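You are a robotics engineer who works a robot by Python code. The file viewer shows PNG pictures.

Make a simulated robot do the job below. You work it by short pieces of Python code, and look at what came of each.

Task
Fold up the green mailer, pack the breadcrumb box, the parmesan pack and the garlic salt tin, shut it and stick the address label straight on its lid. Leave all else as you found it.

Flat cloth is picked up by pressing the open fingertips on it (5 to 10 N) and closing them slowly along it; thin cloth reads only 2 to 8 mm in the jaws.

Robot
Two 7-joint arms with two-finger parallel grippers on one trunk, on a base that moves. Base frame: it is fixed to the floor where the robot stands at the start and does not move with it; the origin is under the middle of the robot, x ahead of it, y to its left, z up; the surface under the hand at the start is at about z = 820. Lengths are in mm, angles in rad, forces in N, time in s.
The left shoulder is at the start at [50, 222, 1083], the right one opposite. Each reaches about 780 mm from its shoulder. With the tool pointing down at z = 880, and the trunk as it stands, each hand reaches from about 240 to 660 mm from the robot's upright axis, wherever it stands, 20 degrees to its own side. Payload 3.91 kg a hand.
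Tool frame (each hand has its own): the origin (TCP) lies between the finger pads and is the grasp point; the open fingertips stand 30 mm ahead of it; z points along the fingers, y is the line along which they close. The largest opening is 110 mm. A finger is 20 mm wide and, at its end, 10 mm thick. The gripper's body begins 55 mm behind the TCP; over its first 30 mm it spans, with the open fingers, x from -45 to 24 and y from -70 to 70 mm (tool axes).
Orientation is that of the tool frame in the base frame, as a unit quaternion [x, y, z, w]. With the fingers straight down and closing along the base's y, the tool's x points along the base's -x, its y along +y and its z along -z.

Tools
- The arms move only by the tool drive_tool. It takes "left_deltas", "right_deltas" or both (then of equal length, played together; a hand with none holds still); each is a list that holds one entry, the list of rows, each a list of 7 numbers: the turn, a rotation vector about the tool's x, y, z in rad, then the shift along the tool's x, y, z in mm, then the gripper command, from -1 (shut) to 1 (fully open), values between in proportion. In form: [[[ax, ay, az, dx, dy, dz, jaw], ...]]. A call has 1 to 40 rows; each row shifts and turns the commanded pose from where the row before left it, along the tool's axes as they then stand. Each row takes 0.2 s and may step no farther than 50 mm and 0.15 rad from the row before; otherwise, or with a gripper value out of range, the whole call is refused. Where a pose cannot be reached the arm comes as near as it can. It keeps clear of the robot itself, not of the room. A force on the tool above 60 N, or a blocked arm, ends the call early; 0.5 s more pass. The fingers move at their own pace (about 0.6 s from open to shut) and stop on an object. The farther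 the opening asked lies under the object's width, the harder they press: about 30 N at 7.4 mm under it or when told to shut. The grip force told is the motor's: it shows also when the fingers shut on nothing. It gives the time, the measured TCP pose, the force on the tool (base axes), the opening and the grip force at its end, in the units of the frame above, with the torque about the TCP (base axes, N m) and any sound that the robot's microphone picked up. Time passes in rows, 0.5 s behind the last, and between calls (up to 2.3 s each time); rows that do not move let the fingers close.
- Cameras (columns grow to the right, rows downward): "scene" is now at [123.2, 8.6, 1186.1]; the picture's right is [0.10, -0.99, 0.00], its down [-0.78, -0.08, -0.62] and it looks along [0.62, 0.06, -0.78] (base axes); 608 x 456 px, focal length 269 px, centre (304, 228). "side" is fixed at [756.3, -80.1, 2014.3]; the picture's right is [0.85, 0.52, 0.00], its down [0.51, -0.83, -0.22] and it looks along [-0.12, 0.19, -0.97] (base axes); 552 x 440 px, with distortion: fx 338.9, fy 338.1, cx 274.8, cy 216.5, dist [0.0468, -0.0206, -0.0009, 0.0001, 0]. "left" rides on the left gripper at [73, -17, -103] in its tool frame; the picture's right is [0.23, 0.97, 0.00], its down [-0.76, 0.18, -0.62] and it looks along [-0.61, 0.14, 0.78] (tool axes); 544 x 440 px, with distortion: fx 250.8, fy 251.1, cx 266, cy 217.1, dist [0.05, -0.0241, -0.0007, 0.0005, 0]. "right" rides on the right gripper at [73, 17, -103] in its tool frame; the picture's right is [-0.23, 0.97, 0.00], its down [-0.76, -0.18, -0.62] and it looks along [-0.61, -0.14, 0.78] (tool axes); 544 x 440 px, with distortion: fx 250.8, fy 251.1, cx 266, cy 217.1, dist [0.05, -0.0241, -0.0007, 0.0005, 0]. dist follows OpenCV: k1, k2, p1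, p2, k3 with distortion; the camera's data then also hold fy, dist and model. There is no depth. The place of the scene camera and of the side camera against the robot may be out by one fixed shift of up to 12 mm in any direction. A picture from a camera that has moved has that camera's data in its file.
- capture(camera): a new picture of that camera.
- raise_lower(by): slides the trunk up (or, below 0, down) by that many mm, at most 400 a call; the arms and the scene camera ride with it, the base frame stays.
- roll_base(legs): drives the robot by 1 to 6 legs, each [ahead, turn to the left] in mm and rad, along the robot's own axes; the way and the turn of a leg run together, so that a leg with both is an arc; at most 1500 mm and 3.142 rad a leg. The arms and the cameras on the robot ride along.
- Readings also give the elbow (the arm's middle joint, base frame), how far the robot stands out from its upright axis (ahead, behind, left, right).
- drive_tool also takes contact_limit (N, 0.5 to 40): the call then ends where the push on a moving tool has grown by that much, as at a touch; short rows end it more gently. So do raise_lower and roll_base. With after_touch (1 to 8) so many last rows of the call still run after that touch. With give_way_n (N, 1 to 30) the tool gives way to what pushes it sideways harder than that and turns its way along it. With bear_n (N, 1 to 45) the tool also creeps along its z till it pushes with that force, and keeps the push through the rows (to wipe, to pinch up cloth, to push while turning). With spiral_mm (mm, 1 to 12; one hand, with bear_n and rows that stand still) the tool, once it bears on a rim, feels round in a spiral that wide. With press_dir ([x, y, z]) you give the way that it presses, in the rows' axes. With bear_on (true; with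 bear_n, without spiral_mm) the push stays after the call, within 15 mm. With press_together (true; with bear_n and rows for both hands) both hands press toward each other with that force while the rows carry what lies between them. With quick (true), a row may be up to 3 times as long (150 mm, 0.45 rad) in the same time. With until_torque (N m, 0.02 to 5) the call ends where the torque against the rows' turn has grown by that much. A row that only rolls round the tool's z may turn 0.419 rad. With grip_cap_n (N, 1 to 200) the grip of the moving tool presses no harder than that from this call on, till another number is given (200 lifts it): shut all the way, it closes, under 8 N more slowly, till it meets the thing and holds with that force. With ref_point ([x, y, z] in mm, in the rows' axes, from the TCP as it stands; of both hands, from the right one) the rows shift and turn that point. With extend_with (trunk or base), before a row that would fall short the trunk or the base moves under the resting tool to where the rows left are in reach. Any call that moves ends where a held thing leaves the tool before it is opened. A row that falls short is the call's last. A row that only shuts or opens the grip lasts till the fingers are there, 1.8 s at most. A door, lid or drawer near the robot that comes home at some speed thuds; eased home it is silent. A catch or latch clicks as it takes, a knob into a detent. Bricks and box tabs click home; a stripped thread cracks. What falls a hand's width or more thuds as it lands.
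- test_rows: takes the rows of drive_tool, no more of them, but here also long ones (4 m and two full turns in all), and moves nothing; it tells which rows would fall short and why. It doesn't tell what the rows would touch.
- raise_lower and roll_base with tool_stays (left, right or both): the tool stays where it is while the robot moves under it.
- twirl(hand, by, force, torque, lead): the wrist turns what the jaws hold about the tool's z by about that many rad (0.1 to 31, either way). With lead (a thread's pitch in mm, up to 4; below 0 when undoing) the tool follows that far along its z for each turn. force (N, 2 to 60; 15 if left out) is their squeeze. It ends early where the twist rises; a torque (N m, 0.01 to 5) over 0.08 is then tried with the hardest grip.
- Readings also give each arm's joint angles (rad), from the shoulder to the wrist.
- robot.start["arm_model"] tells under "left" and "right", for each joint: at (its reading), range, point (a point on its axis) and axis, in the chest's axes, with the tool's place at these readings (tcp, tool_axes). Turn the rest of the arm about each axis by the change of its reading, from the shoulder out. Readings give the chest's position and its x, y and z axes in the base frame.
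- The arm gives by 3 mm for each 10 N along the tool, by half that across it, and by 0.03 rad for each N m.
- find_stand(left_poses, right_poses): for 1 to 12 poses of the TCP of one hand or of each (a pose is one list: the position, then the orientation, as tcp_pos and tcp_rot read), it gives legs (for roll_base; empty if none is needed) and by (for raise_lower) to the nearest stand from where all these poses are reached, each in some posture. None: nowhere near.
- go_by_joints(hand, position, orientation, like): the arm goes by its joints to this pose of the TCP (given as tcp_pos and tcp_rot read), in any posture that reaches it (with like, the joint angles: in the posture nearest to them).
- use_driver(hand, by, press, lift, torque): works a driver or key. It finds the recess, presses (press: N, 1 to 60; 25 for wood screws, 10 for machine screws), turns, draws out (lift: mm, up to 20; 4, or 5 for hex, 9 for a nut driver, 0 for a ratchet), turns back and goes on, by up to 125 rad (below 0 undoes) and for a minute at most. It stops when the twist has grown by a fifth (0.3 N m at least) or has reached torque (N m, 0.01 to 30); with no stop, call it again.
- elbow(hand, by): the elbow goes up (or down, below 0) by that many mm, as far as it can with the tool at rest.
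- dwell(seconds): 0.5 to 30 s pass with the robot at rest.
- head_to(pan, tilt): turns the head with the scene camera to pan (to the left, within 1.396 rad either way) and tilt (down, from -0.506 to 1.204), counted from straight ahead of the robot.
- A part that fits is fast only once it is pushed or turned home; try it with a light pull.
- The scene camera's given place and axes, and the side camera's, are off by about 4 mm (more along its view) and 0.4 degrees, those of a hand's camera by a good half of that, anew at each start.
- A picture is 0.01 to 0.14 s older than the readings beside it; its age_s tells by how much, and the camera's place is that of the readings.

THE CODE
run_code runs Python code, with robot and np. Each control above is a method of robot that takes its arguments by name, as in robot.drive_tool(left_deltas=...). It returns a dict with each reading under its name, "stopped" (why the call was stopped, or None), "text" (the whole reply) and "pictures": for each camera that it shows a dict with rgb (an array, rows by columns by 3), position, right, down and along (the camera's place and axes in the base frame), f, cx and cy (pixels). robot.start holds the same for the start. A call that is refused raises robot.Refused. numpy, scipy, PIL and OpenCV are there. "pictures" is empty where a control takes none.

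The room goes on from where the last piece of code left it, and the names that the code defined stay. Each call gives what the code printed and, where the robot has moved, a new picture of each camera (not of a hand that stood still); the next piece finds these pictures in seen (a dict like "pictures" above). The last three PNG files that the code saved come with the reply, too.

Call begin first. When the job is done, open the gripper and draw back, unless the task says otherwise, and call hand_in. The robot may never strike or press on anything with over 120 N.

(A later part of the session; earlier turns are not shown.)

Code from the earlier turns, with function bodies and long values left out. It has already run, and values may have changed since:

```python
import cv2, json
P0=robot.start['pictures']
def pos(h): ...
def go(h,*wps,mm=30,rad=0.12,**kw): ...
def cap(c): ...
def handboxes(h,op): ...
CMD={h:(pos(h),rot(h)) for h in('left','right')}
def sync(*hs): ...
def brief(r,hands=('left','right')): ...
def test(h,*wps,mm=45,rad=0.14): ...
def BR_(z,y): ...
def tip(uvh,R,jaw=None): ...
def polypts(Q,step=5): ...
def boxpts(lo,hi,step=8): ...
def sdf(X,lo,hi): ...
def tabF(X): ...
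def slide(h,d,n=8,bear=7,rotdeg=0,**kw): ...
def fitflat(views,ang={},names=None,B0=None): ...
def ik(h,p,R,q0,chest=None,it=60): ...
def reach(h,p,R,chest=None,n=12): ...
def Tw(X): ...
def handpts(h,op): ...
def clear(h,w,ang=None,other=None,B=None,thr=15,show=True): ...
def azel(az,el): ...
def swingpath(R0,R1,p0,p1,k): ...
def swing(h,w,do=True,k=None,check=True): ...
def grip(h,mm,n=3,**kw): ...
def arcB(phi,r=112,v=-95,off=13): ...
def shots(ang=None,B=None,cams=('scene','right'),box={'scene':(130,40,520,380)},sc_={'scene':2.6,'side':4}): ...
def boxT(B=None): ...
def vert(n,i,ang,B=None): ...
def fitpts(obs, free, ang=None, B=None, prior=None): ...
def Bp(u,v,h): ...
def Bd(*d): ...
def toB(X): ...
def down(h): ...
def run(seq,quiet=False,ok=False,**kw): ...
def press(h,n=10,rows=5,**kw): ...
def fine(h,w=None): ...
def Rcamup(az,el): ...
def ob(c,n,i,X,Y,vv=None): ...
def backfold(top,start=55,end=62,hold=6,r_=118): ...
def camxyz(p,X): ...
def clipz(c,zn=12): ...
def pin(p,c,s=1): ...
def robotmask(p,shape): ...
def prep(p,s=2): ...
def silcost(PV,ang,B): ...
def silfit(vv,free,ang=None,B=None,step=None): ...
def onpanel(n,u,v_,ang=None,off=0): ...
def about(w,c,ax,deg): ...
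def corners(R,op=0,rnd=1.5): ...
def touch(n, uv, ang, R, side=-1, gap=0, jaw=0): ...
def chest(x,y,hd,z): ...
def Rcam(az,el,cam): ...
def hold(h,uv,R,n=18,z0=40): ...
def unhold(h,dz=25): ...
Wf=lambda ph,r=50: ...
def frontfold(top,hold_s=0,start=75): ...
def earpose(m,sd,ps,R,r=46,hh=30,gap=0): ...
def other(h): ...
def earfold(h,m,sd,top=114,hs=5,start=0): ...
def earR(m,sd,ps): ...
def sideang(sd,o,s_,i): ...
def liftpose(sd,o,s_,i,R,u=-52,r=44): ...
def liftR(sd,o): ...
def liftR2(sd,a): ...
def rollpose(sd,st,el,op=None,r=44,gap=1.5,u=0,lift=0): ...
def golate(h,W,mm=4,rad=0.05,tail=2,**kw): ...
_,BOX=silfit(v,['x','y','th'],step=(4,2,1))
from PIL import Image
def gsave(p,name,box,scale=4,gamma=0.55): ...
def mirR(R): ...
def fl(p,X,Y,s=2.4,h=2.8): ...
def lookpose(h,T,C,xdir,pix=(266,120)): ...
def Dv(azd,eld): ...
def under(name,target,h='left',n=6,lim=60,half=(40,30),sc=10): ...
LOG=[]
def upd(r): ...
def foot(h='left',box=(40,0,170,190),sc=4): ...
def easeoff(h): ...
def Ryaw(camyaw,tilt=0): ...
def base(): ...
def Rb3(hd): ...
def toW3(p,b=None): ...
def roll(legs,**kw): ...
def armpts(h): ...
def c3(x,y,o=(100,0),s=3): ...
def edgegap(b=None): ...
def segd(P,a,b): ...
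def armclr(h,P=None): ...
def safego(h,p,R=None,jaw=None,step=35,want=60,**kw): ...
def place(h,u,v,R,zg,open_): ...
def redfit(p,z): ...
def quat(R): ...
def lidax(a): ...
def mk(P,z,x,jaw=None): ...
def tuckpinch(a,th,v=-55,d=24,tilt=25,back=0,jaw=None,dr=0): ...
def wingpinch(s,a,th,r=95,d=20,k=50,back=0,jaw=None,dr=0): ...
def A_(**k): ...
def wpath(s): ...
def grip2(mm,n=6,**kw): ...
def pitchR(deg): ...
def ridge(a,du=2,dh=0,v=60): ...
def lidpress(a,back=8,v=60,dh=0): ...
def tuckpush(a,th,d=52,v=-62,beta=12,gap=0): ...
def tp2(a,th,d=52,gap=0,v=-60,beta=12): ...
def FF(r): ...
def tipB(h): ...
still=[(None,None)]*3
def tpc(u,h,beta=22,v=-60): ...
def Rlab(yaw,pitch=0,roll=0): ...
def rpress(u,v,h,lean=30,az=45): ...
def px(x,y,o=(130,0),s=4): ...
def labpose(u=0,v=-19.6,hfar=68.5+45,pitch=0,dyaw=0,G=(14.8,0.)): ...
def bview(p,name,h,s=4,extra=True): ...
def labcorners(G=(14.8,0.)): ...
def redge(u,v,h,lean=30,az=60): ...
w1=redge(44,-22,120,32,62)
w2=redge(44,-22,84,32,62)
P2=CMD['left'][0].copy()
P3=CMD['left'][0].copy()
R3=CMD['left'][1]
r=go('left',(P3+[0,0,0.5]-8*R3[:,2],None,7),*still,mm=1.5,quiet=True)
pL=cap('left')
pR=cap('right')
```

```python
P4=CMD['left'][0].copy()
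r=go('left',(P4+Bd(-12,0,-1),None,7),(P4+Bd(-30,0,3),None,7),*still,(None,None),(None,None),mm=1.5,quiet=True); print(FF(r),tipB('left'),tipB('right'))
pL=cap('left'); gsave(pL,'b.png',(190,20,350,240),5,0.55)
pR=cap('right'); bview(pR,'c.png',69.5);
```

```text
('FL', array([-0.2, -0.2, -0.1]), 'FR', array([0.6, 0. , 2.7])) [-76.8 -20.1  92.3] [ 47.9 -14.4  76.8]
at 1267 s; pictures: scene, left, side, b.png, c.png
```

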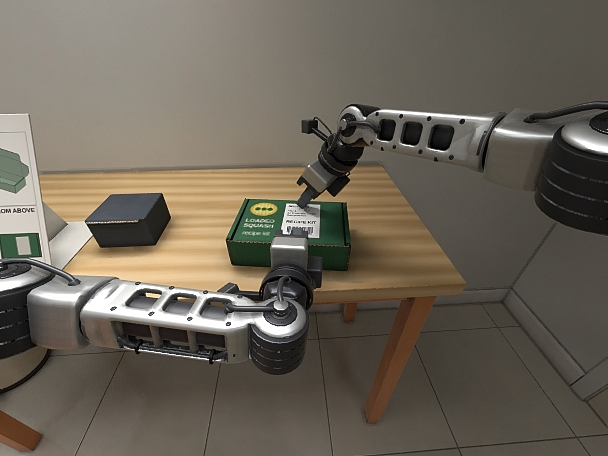

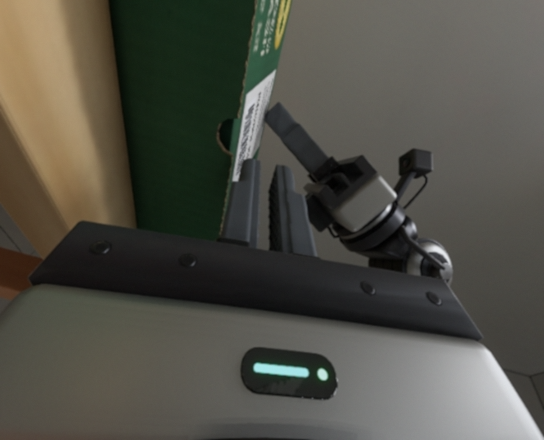

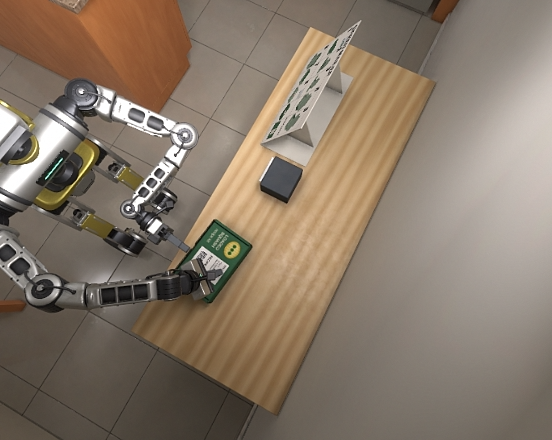

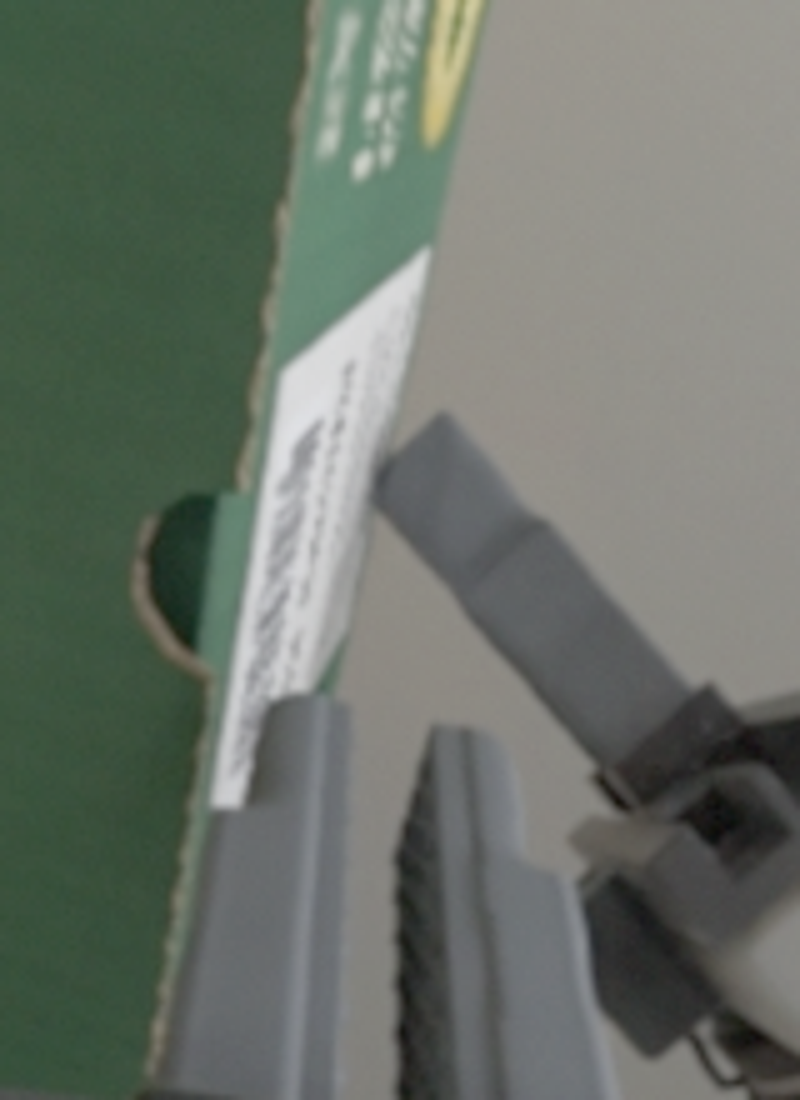

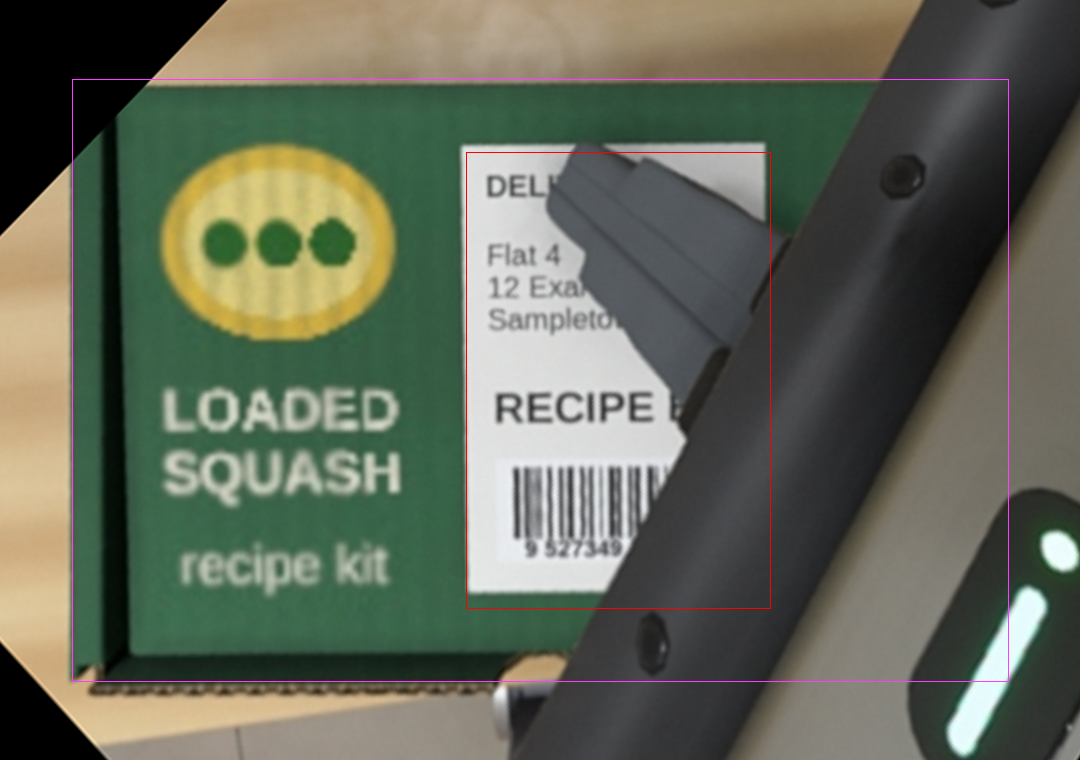

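```python
r=press('right',9,12); print(FF(r),tipB('right'))
sync('right')
r=go('right',redge(44,-22,85,32,62),(None,None),mm=4,quiet=True); print(FF(r),tipB('right'))
r=go('left',(CMD['left'][0]+Bd(-45,25,10),None,7),mm=15,quiet=True)
wv=rpress(-12,-92,185,lean=40,az=62)
go('right',redge(30,-40,120,32,62),wv,(None,None),(None,None),mm=20)
pR=cap('right'); im=bview(pR,'a.png',69.5,extra=False)
def labmeas(im,s=4):
    g=im.astype(int); m=((g.min(2)>150)&(g.max(2)-g.min(2)<28)).astype(np.uint8)
    m[:, :400]=0; m[:110]=0; m[640:]=0; m[:,820:]=0
    cs,_=cv2.findContours(m,cv2.RETR_EXTERNAL,cv2.CHAIN_APPROX_NONE); c=max(cs,key=cv2.contourArea)
    (x,y),(w,h),a=cv2.minAreaRect(c); return dict(u=round(95-y/s,1),v=round(135-x/s,1),w=round(w/s,1),h=round(h/s,1),a=round(a,2))
print(labmeas(im))
```

```text
R t 1269.4 p [ 559.7 -131.8  921.7] tipB [ 47.9 -14.4  76.6] z [0.29, 0.45, -0.85] F [-1.2 -0.9  8.8] op 0.1 q [1.7, 0.2, -1.8, 0.9, -1.1, 0.9, -0.4]
   off target right [ 0.7  0.1 -2.9] deg 0.4
('FL', array([ 0. , -0.1, -0. ]), 'FR', array([-0.9, -0.2,  8.2])) [ 47.9 -14.4  76.6]
   off target right [ 0.6  1.  -5.7] deg 0.6
('FL', array([-1.2,  0.2, -0.2]), 'FR', array([ 0.1,  0.5, -0.2])) [ 48.1 -14.4  83.9]
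   off target left [ 2.9 -0.9  0.5] deg 0.4
  R t 1274.6 p [ 492.  -206.1 1020.4] tipB [-11.4 -91.7 177.6] z [0.35, 0.53, -0.77] F [ 0.2 -0.3  0.3] op 0.1 q [1.9, 0.7, -1.8, 1.5, -1.2, 0.9, -0.3]
   off target right [ 0.7  0.4 -7.3] deg 0.5
{'u': 2.2, 'v': -19.9, 'w': 114.6, 'h': 76.5, 'a': 89.05}
at 1275 s; pictures: scene, right, left, side, a.png
```

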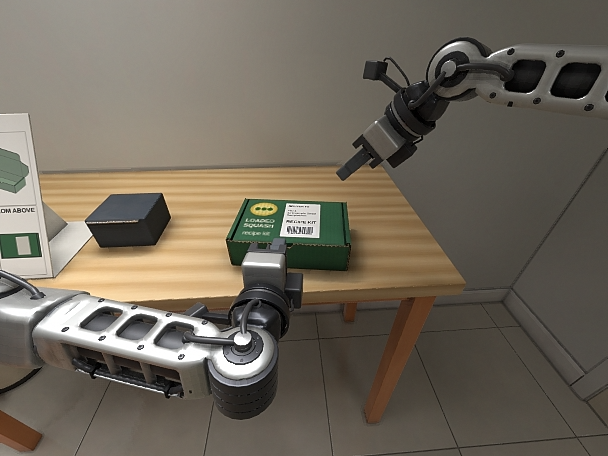

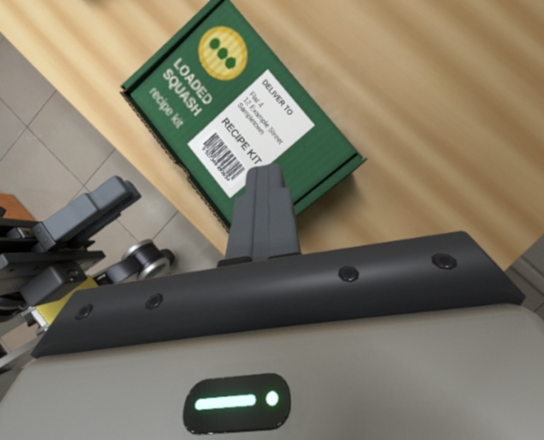

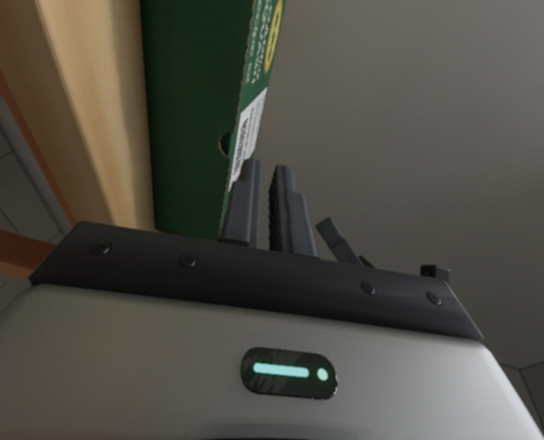

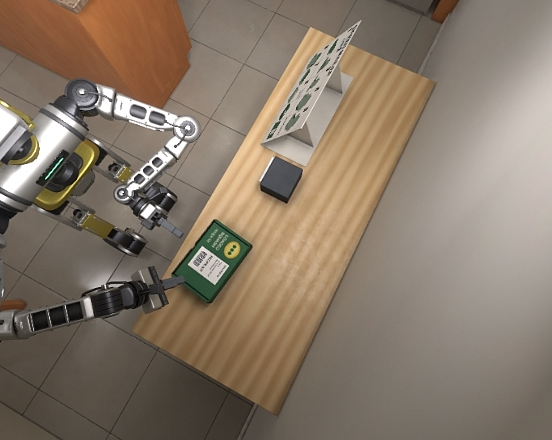

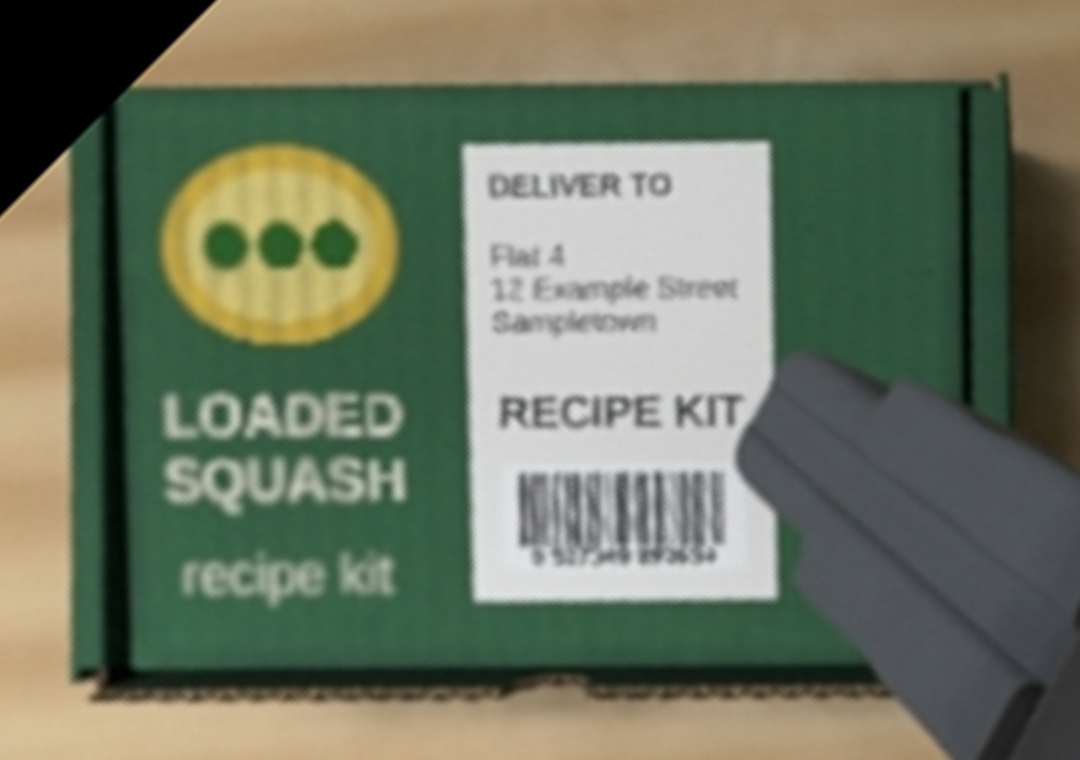

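```python
go('left',((385,-40,985),Rlab(-5,5,180),7),((400,130,1000),Rlab(0,5,180),7),mm=25)
sync('right')
roll([[62,0]]); 
Rvr=Ryaw(150+BOX['th'])
w=tip((0,-20,125),Rvr,0)
pts=[(2,-20),(42,4),(42,-44),(2,-44),(-38,-44),(-38,-20),(-38,4),(2,4)]
swing('right',w); fine('right')
print(test('right',*[tip((u,v,66),Rvr,0) for u,v in pts])['text'][:200]); print(armclr('left'))
pR=cap('right'); bview(pR,'a.png',69.5);
```

```text
L t 1277.1 p [ 400.4  128.3 1000. ] tipB [-111.6  219.2  177.8] z [1.0, 0.0, -0.08] F [ 0.9 -0.3  0.6] op 8.1 q [1.3, 1.2, -1.6, 2.4, -0.2, -1.2, 0.1]
base [-12.4, -113.6, 0.0] stopped None L [464. 128. 999.] R [ 554. -207. 1021.] out [606.0, 293.0, 554.0, 457.0]
  R t 1281.3 p [ 520.2 -119.   973.9] tipB [ -0.1 -19.2 124.2] z [-0.0, 0.0, -1.0] F [-0.2 -0.1  1. ] op 0.1 q [1.8, 0.1, -1.8, 1.0, -1.2, 1.5, -1.6]
  R t 1282.4 p [ 520.8 -119.3  975.2] tipB [  0.6 -19.7 125.5] z [0.0, -0.0, -1.0] F [ 0.5 -0.5 -0.9] op 0.1 q [1.8, 0.1, -1.8, 1.0, -1.2, 1.6, -1.6]
test right 11 : every row is in reach
every row is in reach
{'up': 296, 'el': 286, 'fore': 258, 'hand': 200}
at 1282 s; pictures: scene, right, left, side, a.png
```

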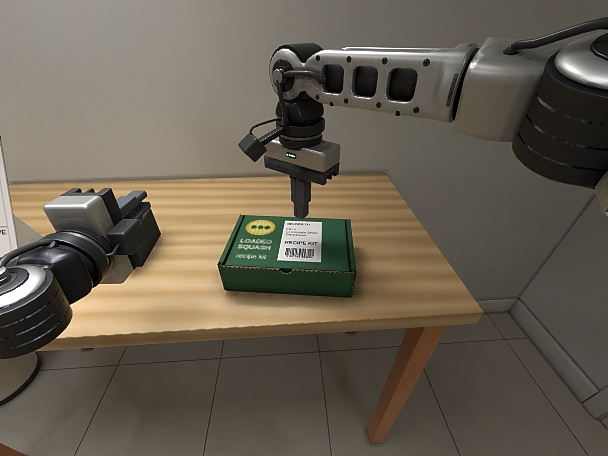

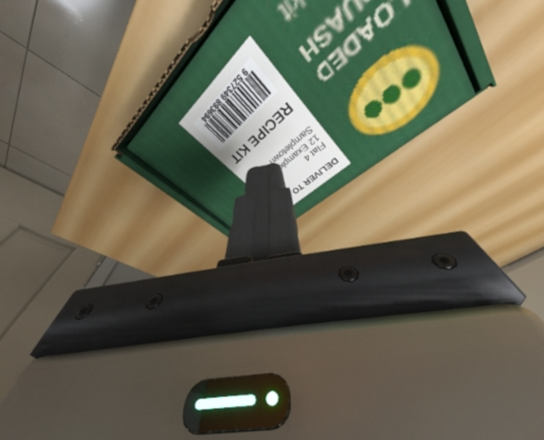

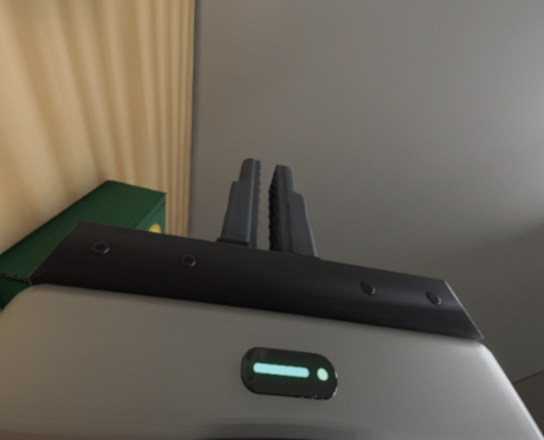

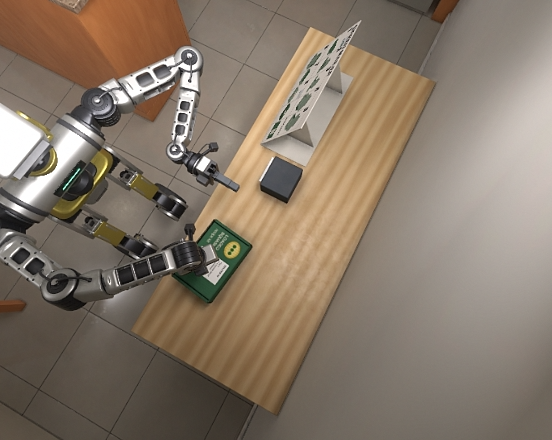

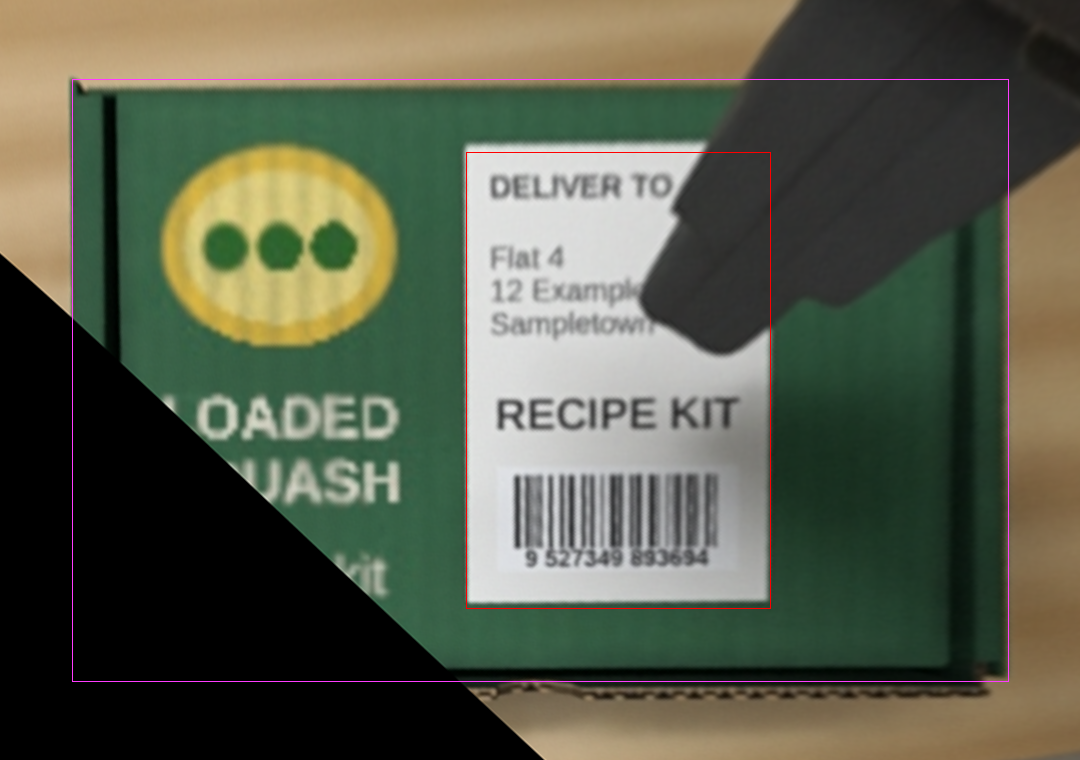

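```python
pts=[(2,-20),(44,4),(44,-20),(44,-44),(2,-44),(-40,-44),(-40,-20),(-40,4),(2,4)]
nlog=len(LOG)
for u,v in pts:
    go('right',tip((u,v,84),Rvr,0),tip((u,v,73),Rvr,0),(None,None),mm=12,quiet=True)
    r=press('right',9,14,quiet=True); print((u,v),tipB('right'),FF(r)[2:])
    sync('right')
    go('right',(pos('right')+[0,0,18],None),(None,None),mm=8,quiet=True); sync('right')
r=go('right',tip((0,-40,150),Rvr,0),(None,None),(None,None),mm=20)
pR=cap('right'); im=bview(pR,'a.png',69.5); print(labmeas(bview(pR,'b.png',69.5,extra=False)))
```

```text
off target right [-0.8 -0.4 -3.1] deg 0.4
(2, -20) [  1.4 -20.5  69.9] ('FR', array([-1.3, -0.6,  7.7]))
   off target right [-1.   0.8 -5.8] deg 0.3
   off target right [ 0.  -0.8 -3.5] deg 0.2
(44, 4) [44.2  3.2 69.5] ('FR', array([-1.5, -0.3,  8.1]))
   off target right [-0.5  0.6 -3.2] deg 0.3
(44, -20) [ 44.1 -19.8  71.2] ('FR', array([-1.5, -0.5,  8. ]))
   off target right [ 0.6  0.3 -6.1] deg 0.2
(44, -44) [ 43.5 -45.   71.2] ('FR', array([-0.9, -0.5,  8.1]))
   off target right [ 1.1 -0.7 -6.7] deg 0.3
   off target right [-1.1  1.3 -2.3] deg 0.5
(2, -44) [  1.  -42.8  70.7] ('FR', array([-1.2, -0.9,  7.8]))
   off target right [ 0.4  0.1 -7.2] deg 0.3
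   off target right [ 0.5 -0.  -5.2] deg 0.5
(-40, -44) [-39.3 -44.   67.8] ('FR', array([-1.5, -1. ,  7.6]))
   off target right [-0.6  0.7 -4. ] deg 0.5
   off target right [ 0.  -0.6 -4.8] deg 0.4
(-40, -20) [-39.7 -20.7  68.2] ('FR', array([-1. , -0.7,  7.9]))
   off target right [-0.2 -0.6 -4.3] deg 0.3
   off target right [-0.1  0.1 -5.1] deg 0.2
(-40, 4) [-40.    4.   67.9] ('FR', array([-1.3, -0.7,  7.9]))
   off target right [-1.4  1.5 -4.5] deg 0.3
   off target right [ 0.8 -1.8 -3.9] deg 0.4
(2, 4) [ 3.1  2.2 69.1] ('FR', array([-0.9, -0.4,  8. ]))
   off target right [ 0.6  0.  -3.6] deg 0.5
  R t 1331.2 p [ 518.6 -140.8 1001.4] tipB [  0.4 -41.2 151.7] z [0.0, -0.0, -1.0] F [ 0.1 -0.1 -0.9] op 0.1 q [1.9, 0.1, -1.7, 1.0, -1.3, 1.6, -1.6]
{'u': 2.8, 'v': -20.4, 'w': 114.5, 'h': 76.2, 'a': 90.0}
at 1331 s; pictures: scene, right, side, a.png, b.png
```

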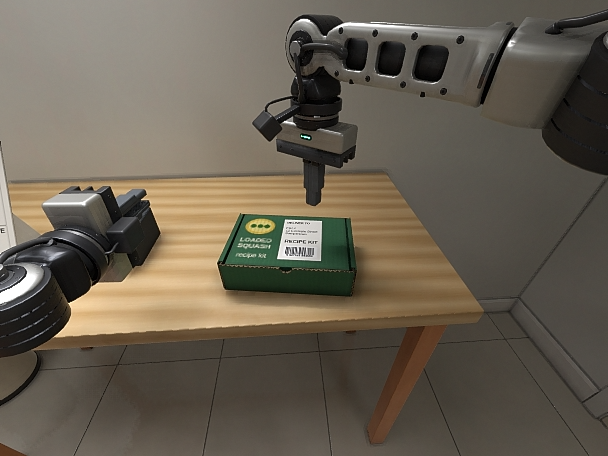

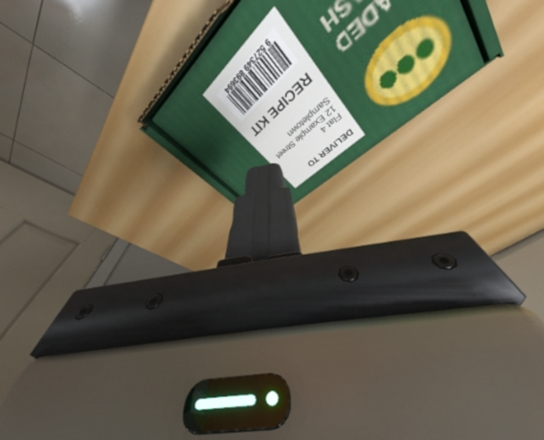

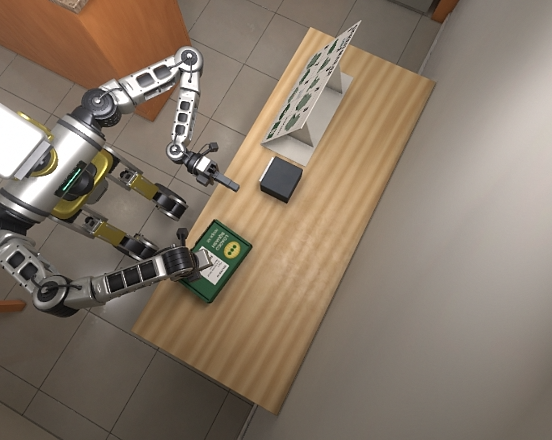

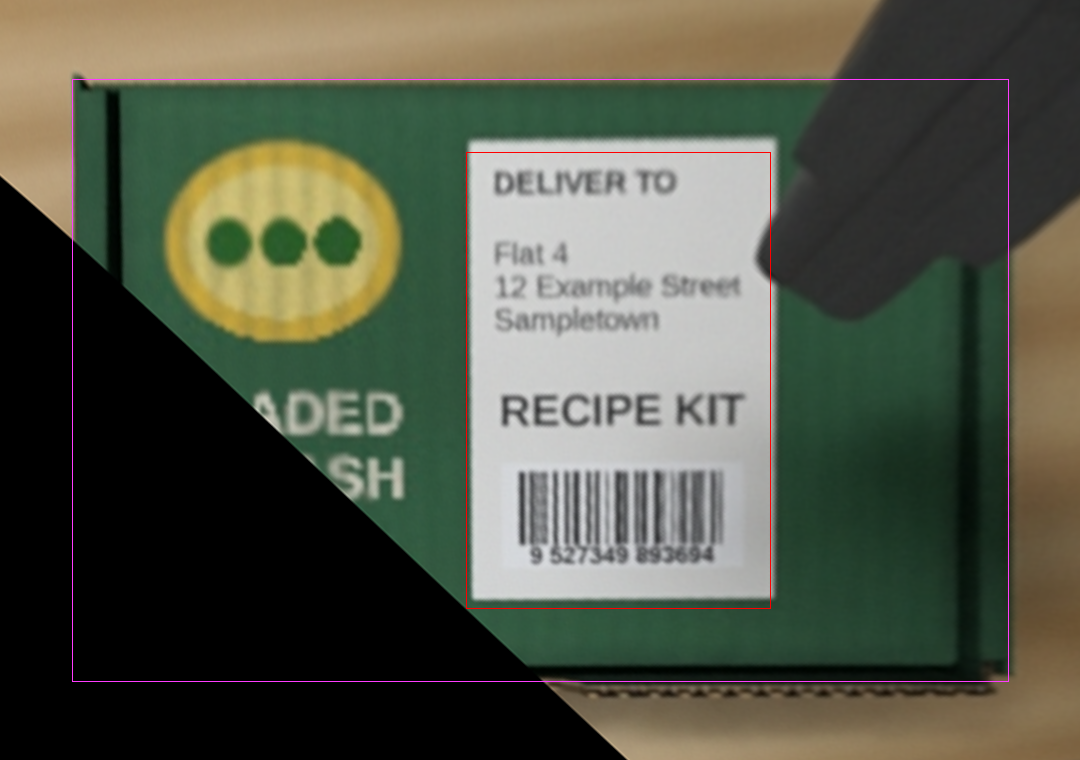

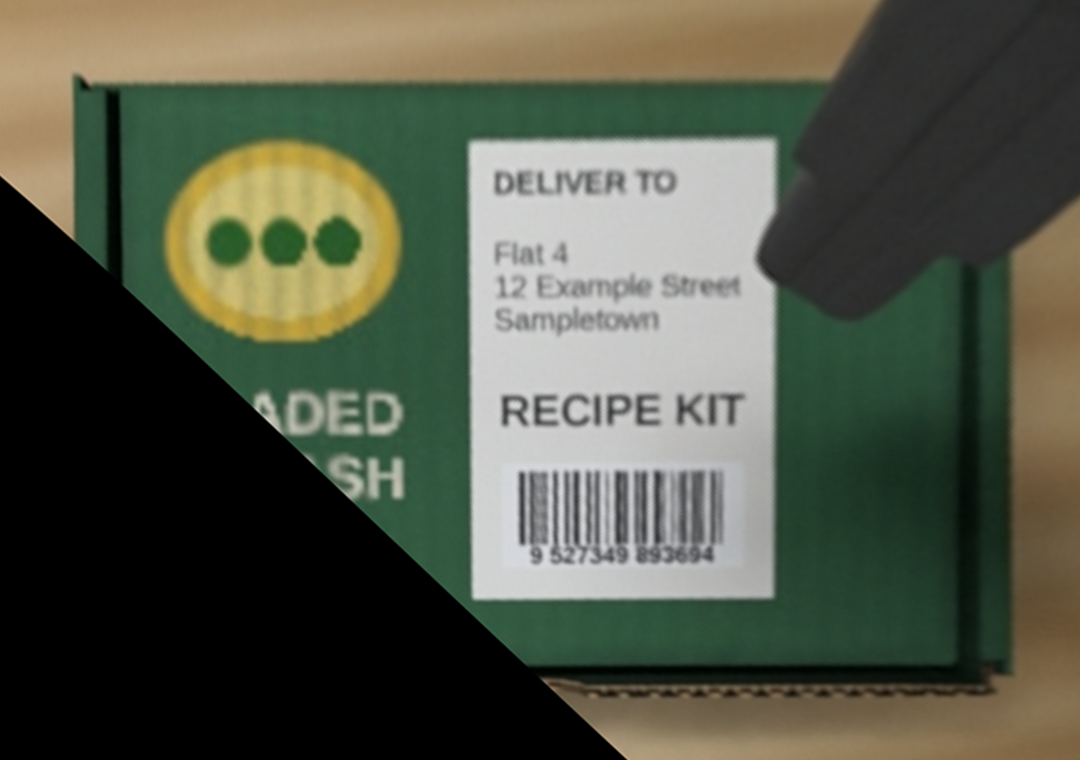

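```python
for u,v in [(23,-44),(23,-20),(23,4),(-19,4),(-19,-20),(-19,-44),(2,-20)]:
    go('right',tip((u,v,84),Rvr,0),tip((u,v,73),Rvr,0),(None,None),mm=12,quiet=True)
    r=press('right',10,14,quiet=True); print((u,v),tipB('right'),FF(r)[2:])
    sync('right')
    go('right',(pos('right')+[0,0,18],None),(None,None),mm=8,quiet=True); sync('right')
r=go('right',tip((0,-40,150),Rvr,0),(None,None),(None,None),mm=20)
pR=cap('right'); print(labmeas(bview(pR,'a.png',69.5,extra=False)))
```

```text
off target right [-1.3 -0.2 -2.8] deg 0.5
(23, -44) [ 22.  -44.3  70.2] ('FR', array([-0.9, -0.5,  9. ]))
   off target right [ 0.   0.2 -6.1] deg 0.4
   off target right [ 1.6 -1.  -2.7] deg 0.5
(23, -20) [ 24.9 -20.9  70.3] ('FR', array([-1.4, -0.6,  8.9]))
   off target right [-0.2 -0.3 -5.7] deg 0.4
   off target right [ 0.3  1.4 -3.8] deg 0.4
(23, 4) [23.4  5.5 69.2] ('FR', array([-0.4,  1.2,  9. ]))
   off target right [-0.6  0.5 -4.9] deg 0.4
   off target right [ 0.9 -0.9 -3.8] deg 0.2
(-19, 4) [-18.1   3.1  69.2] ('FR', array([-0.9, -0.7,  8.8]))
   off target right [-0.2 -0.1 -5.9] deg 0.4
   off target right [ 0.2  0.6 -4.1] deg 0.6
(-19, -20) [-18.6 -19.4  68.9] ('FR', array([-1.2, -1.3,  8.9]))
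   off target right [-0.3 -1.  -5.5] deg 0.4
   off target right [ 1.5 -1.4 -5.2] deg 0.1
(-19, -44) [-17.3 -45.2  67.8] ('FR', array([-1.6, -1.1,  8.9]))
   off target right [-1.5  0.6 -4.4] deg 0.4
   off target right [-1.2  1.3 -4.3] deg 0.8
(2, -20) [  1.1 -18.8  68.7] ('FR', array([-1.2, -0.6,  9. ]))
   off target right [ 2.4 -2.5 -5. ] deg 0.5
  R t 1369.5 p [ 515.8 -138.8 1001.2] tipB [ -2.8 -39.4 151.5] z [-0.0, -0.0, -1.0] F [0.5 0.1 0.4] op 0.1 q [1.8, 0.1, -1.7, 1.0, -1.3, 1.6, -1.6]
   off target right [-2.6  0.8  1.5] deg 0.2
{'u': 0.9, 'v': -19.2, 'w': 114.2, 'h': 76.0, 'a': 89.52}
at 1370 s; pictures: scene, side, a.png
```

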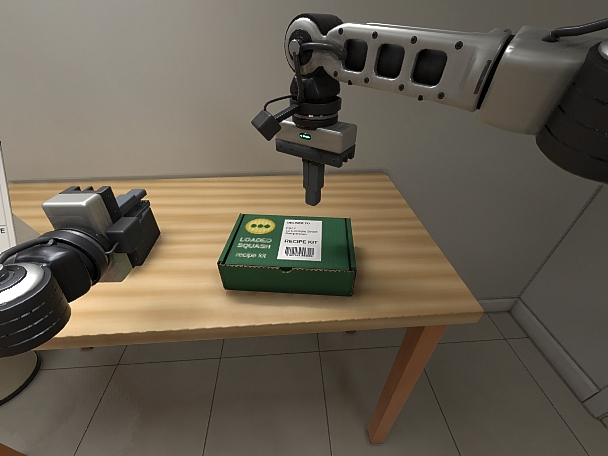

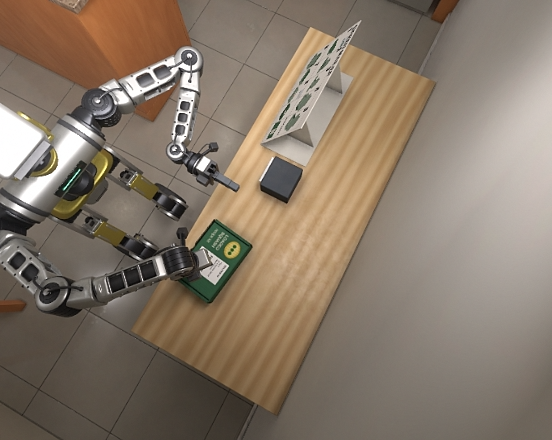

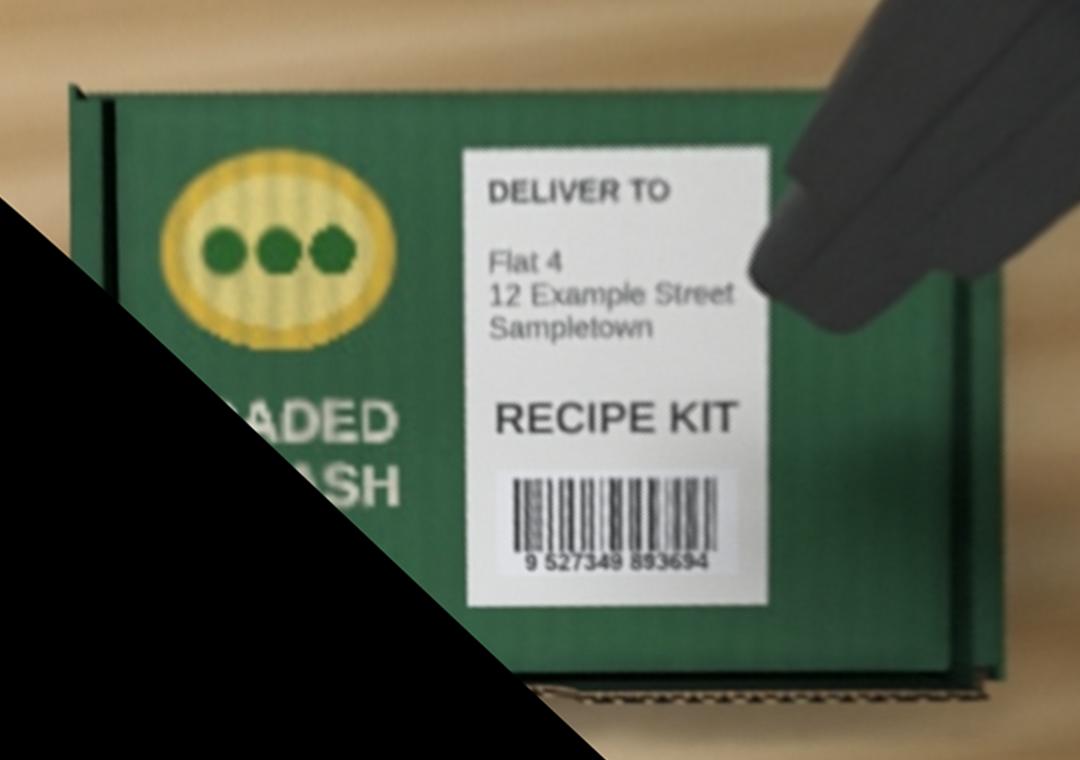

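```python
go('right',((470,-240,1050),Rvr),mm=25)
roll([[-130,0]])
grip2(110,4)
r=robot.head_to(pan=0.25,tilt=0.62); upd(r)
r=robot.dwell(seconds=30); upd(r)
ps=cap('scene'); psd=cap('side')
gsave(ps,'a.png',(250,160,490,320),5,0.7)
a=np.hstack([P0['side']['rgb'],psd['rgb']]).astype(np.uint8); Image.fromarray(a).resize((int(a.shape[1]*1.5),int(a.shape[0]*1.5)),Image.BICUBIC).save('b.png')
print(r['left_opening'], r['right_opening'])
```

```text
R t 1371.0 p [ 468.2 -239.8 1049.1] tipB [ -41.1 -144.2  199.4] z [0.0, 0.0, -1.0] F [-0.2  1.2  0.5] op 0.1 q [1.9, 0.5, -1.6, 1.4, -1.3, 1.7, -1.6]
base [-140.5, -109.6, -0.001] stopped None L [ 333.  127. 1000.] R [ 339. -239. 1051.] out [535.0, 293.0, 554.0, 409.0]
openings 109.9 110.0 F [-0.03, -0.1, -0.17] [0.14, 0.02, 0.04] None
109.9 110.0
at 1405 s; pictures: scene, right, left, side, a.png, b.png
```

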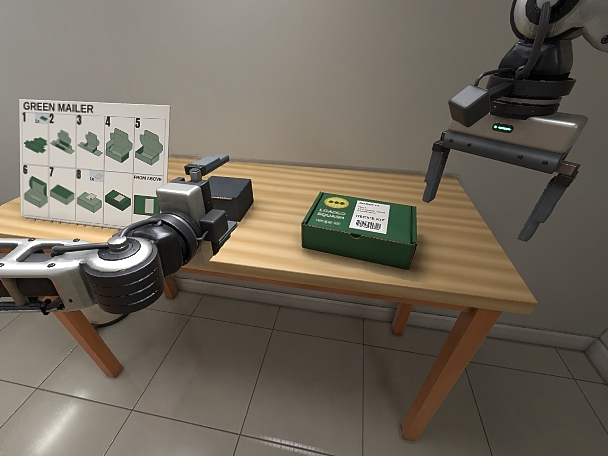

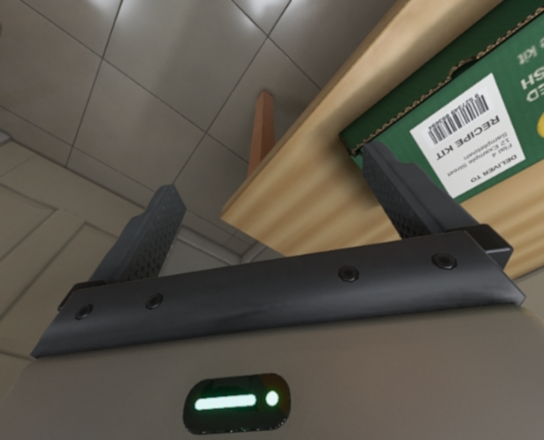

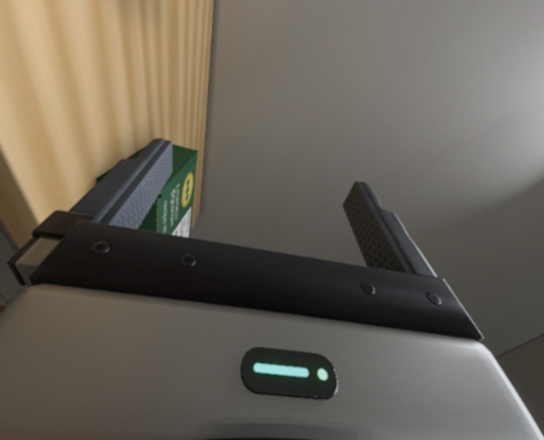

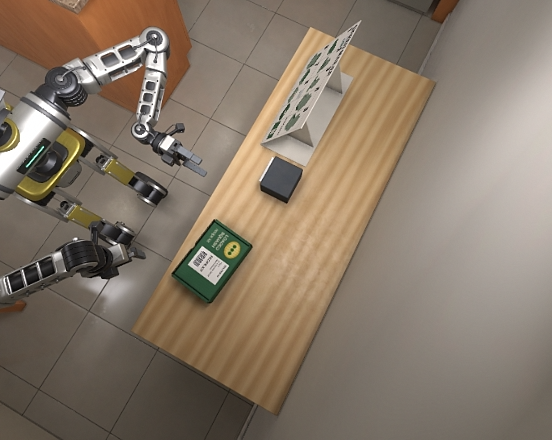

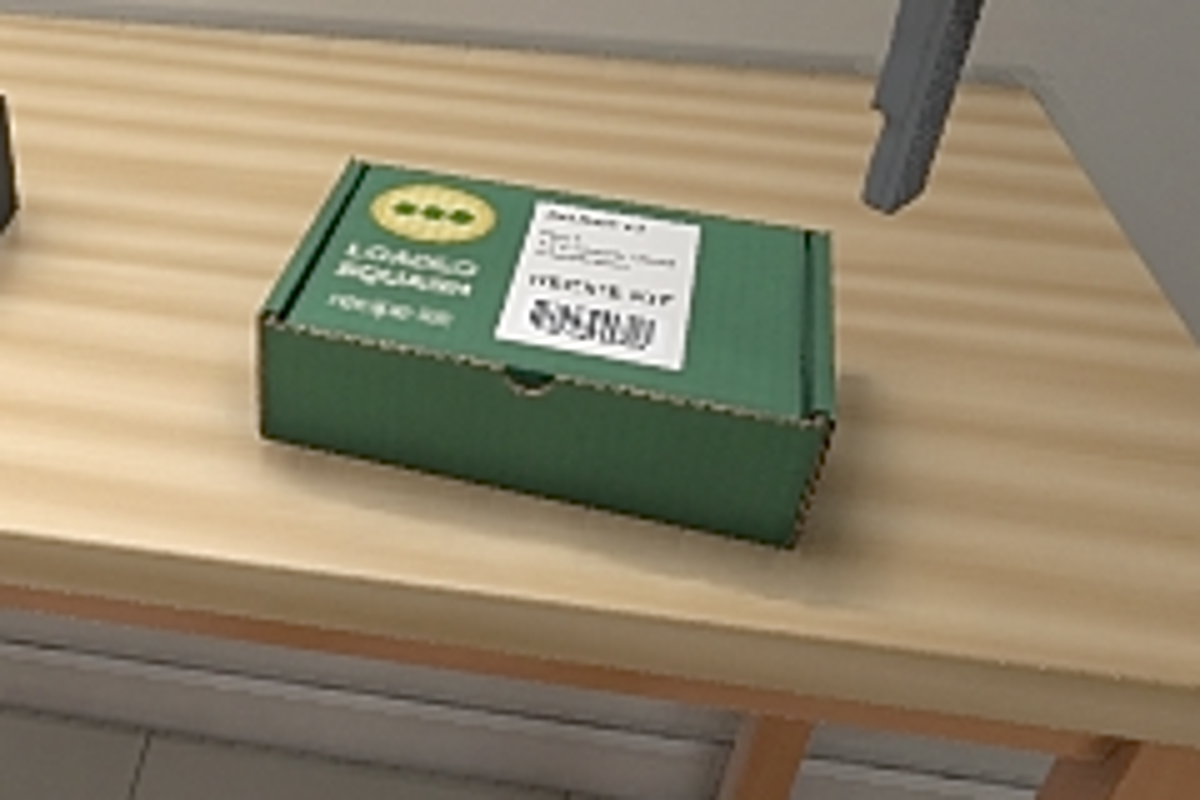

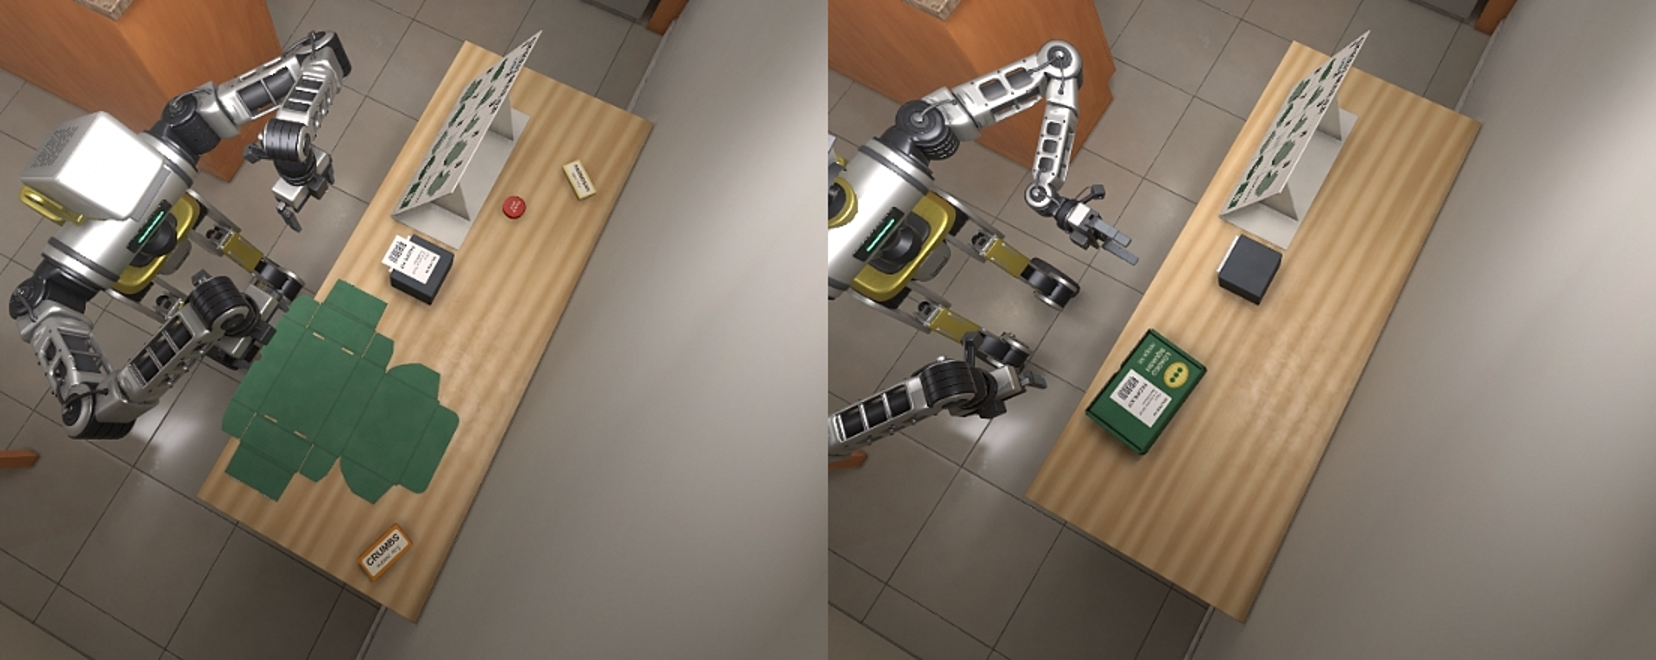

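Request:
hand_in()

```text
Handed in.
```

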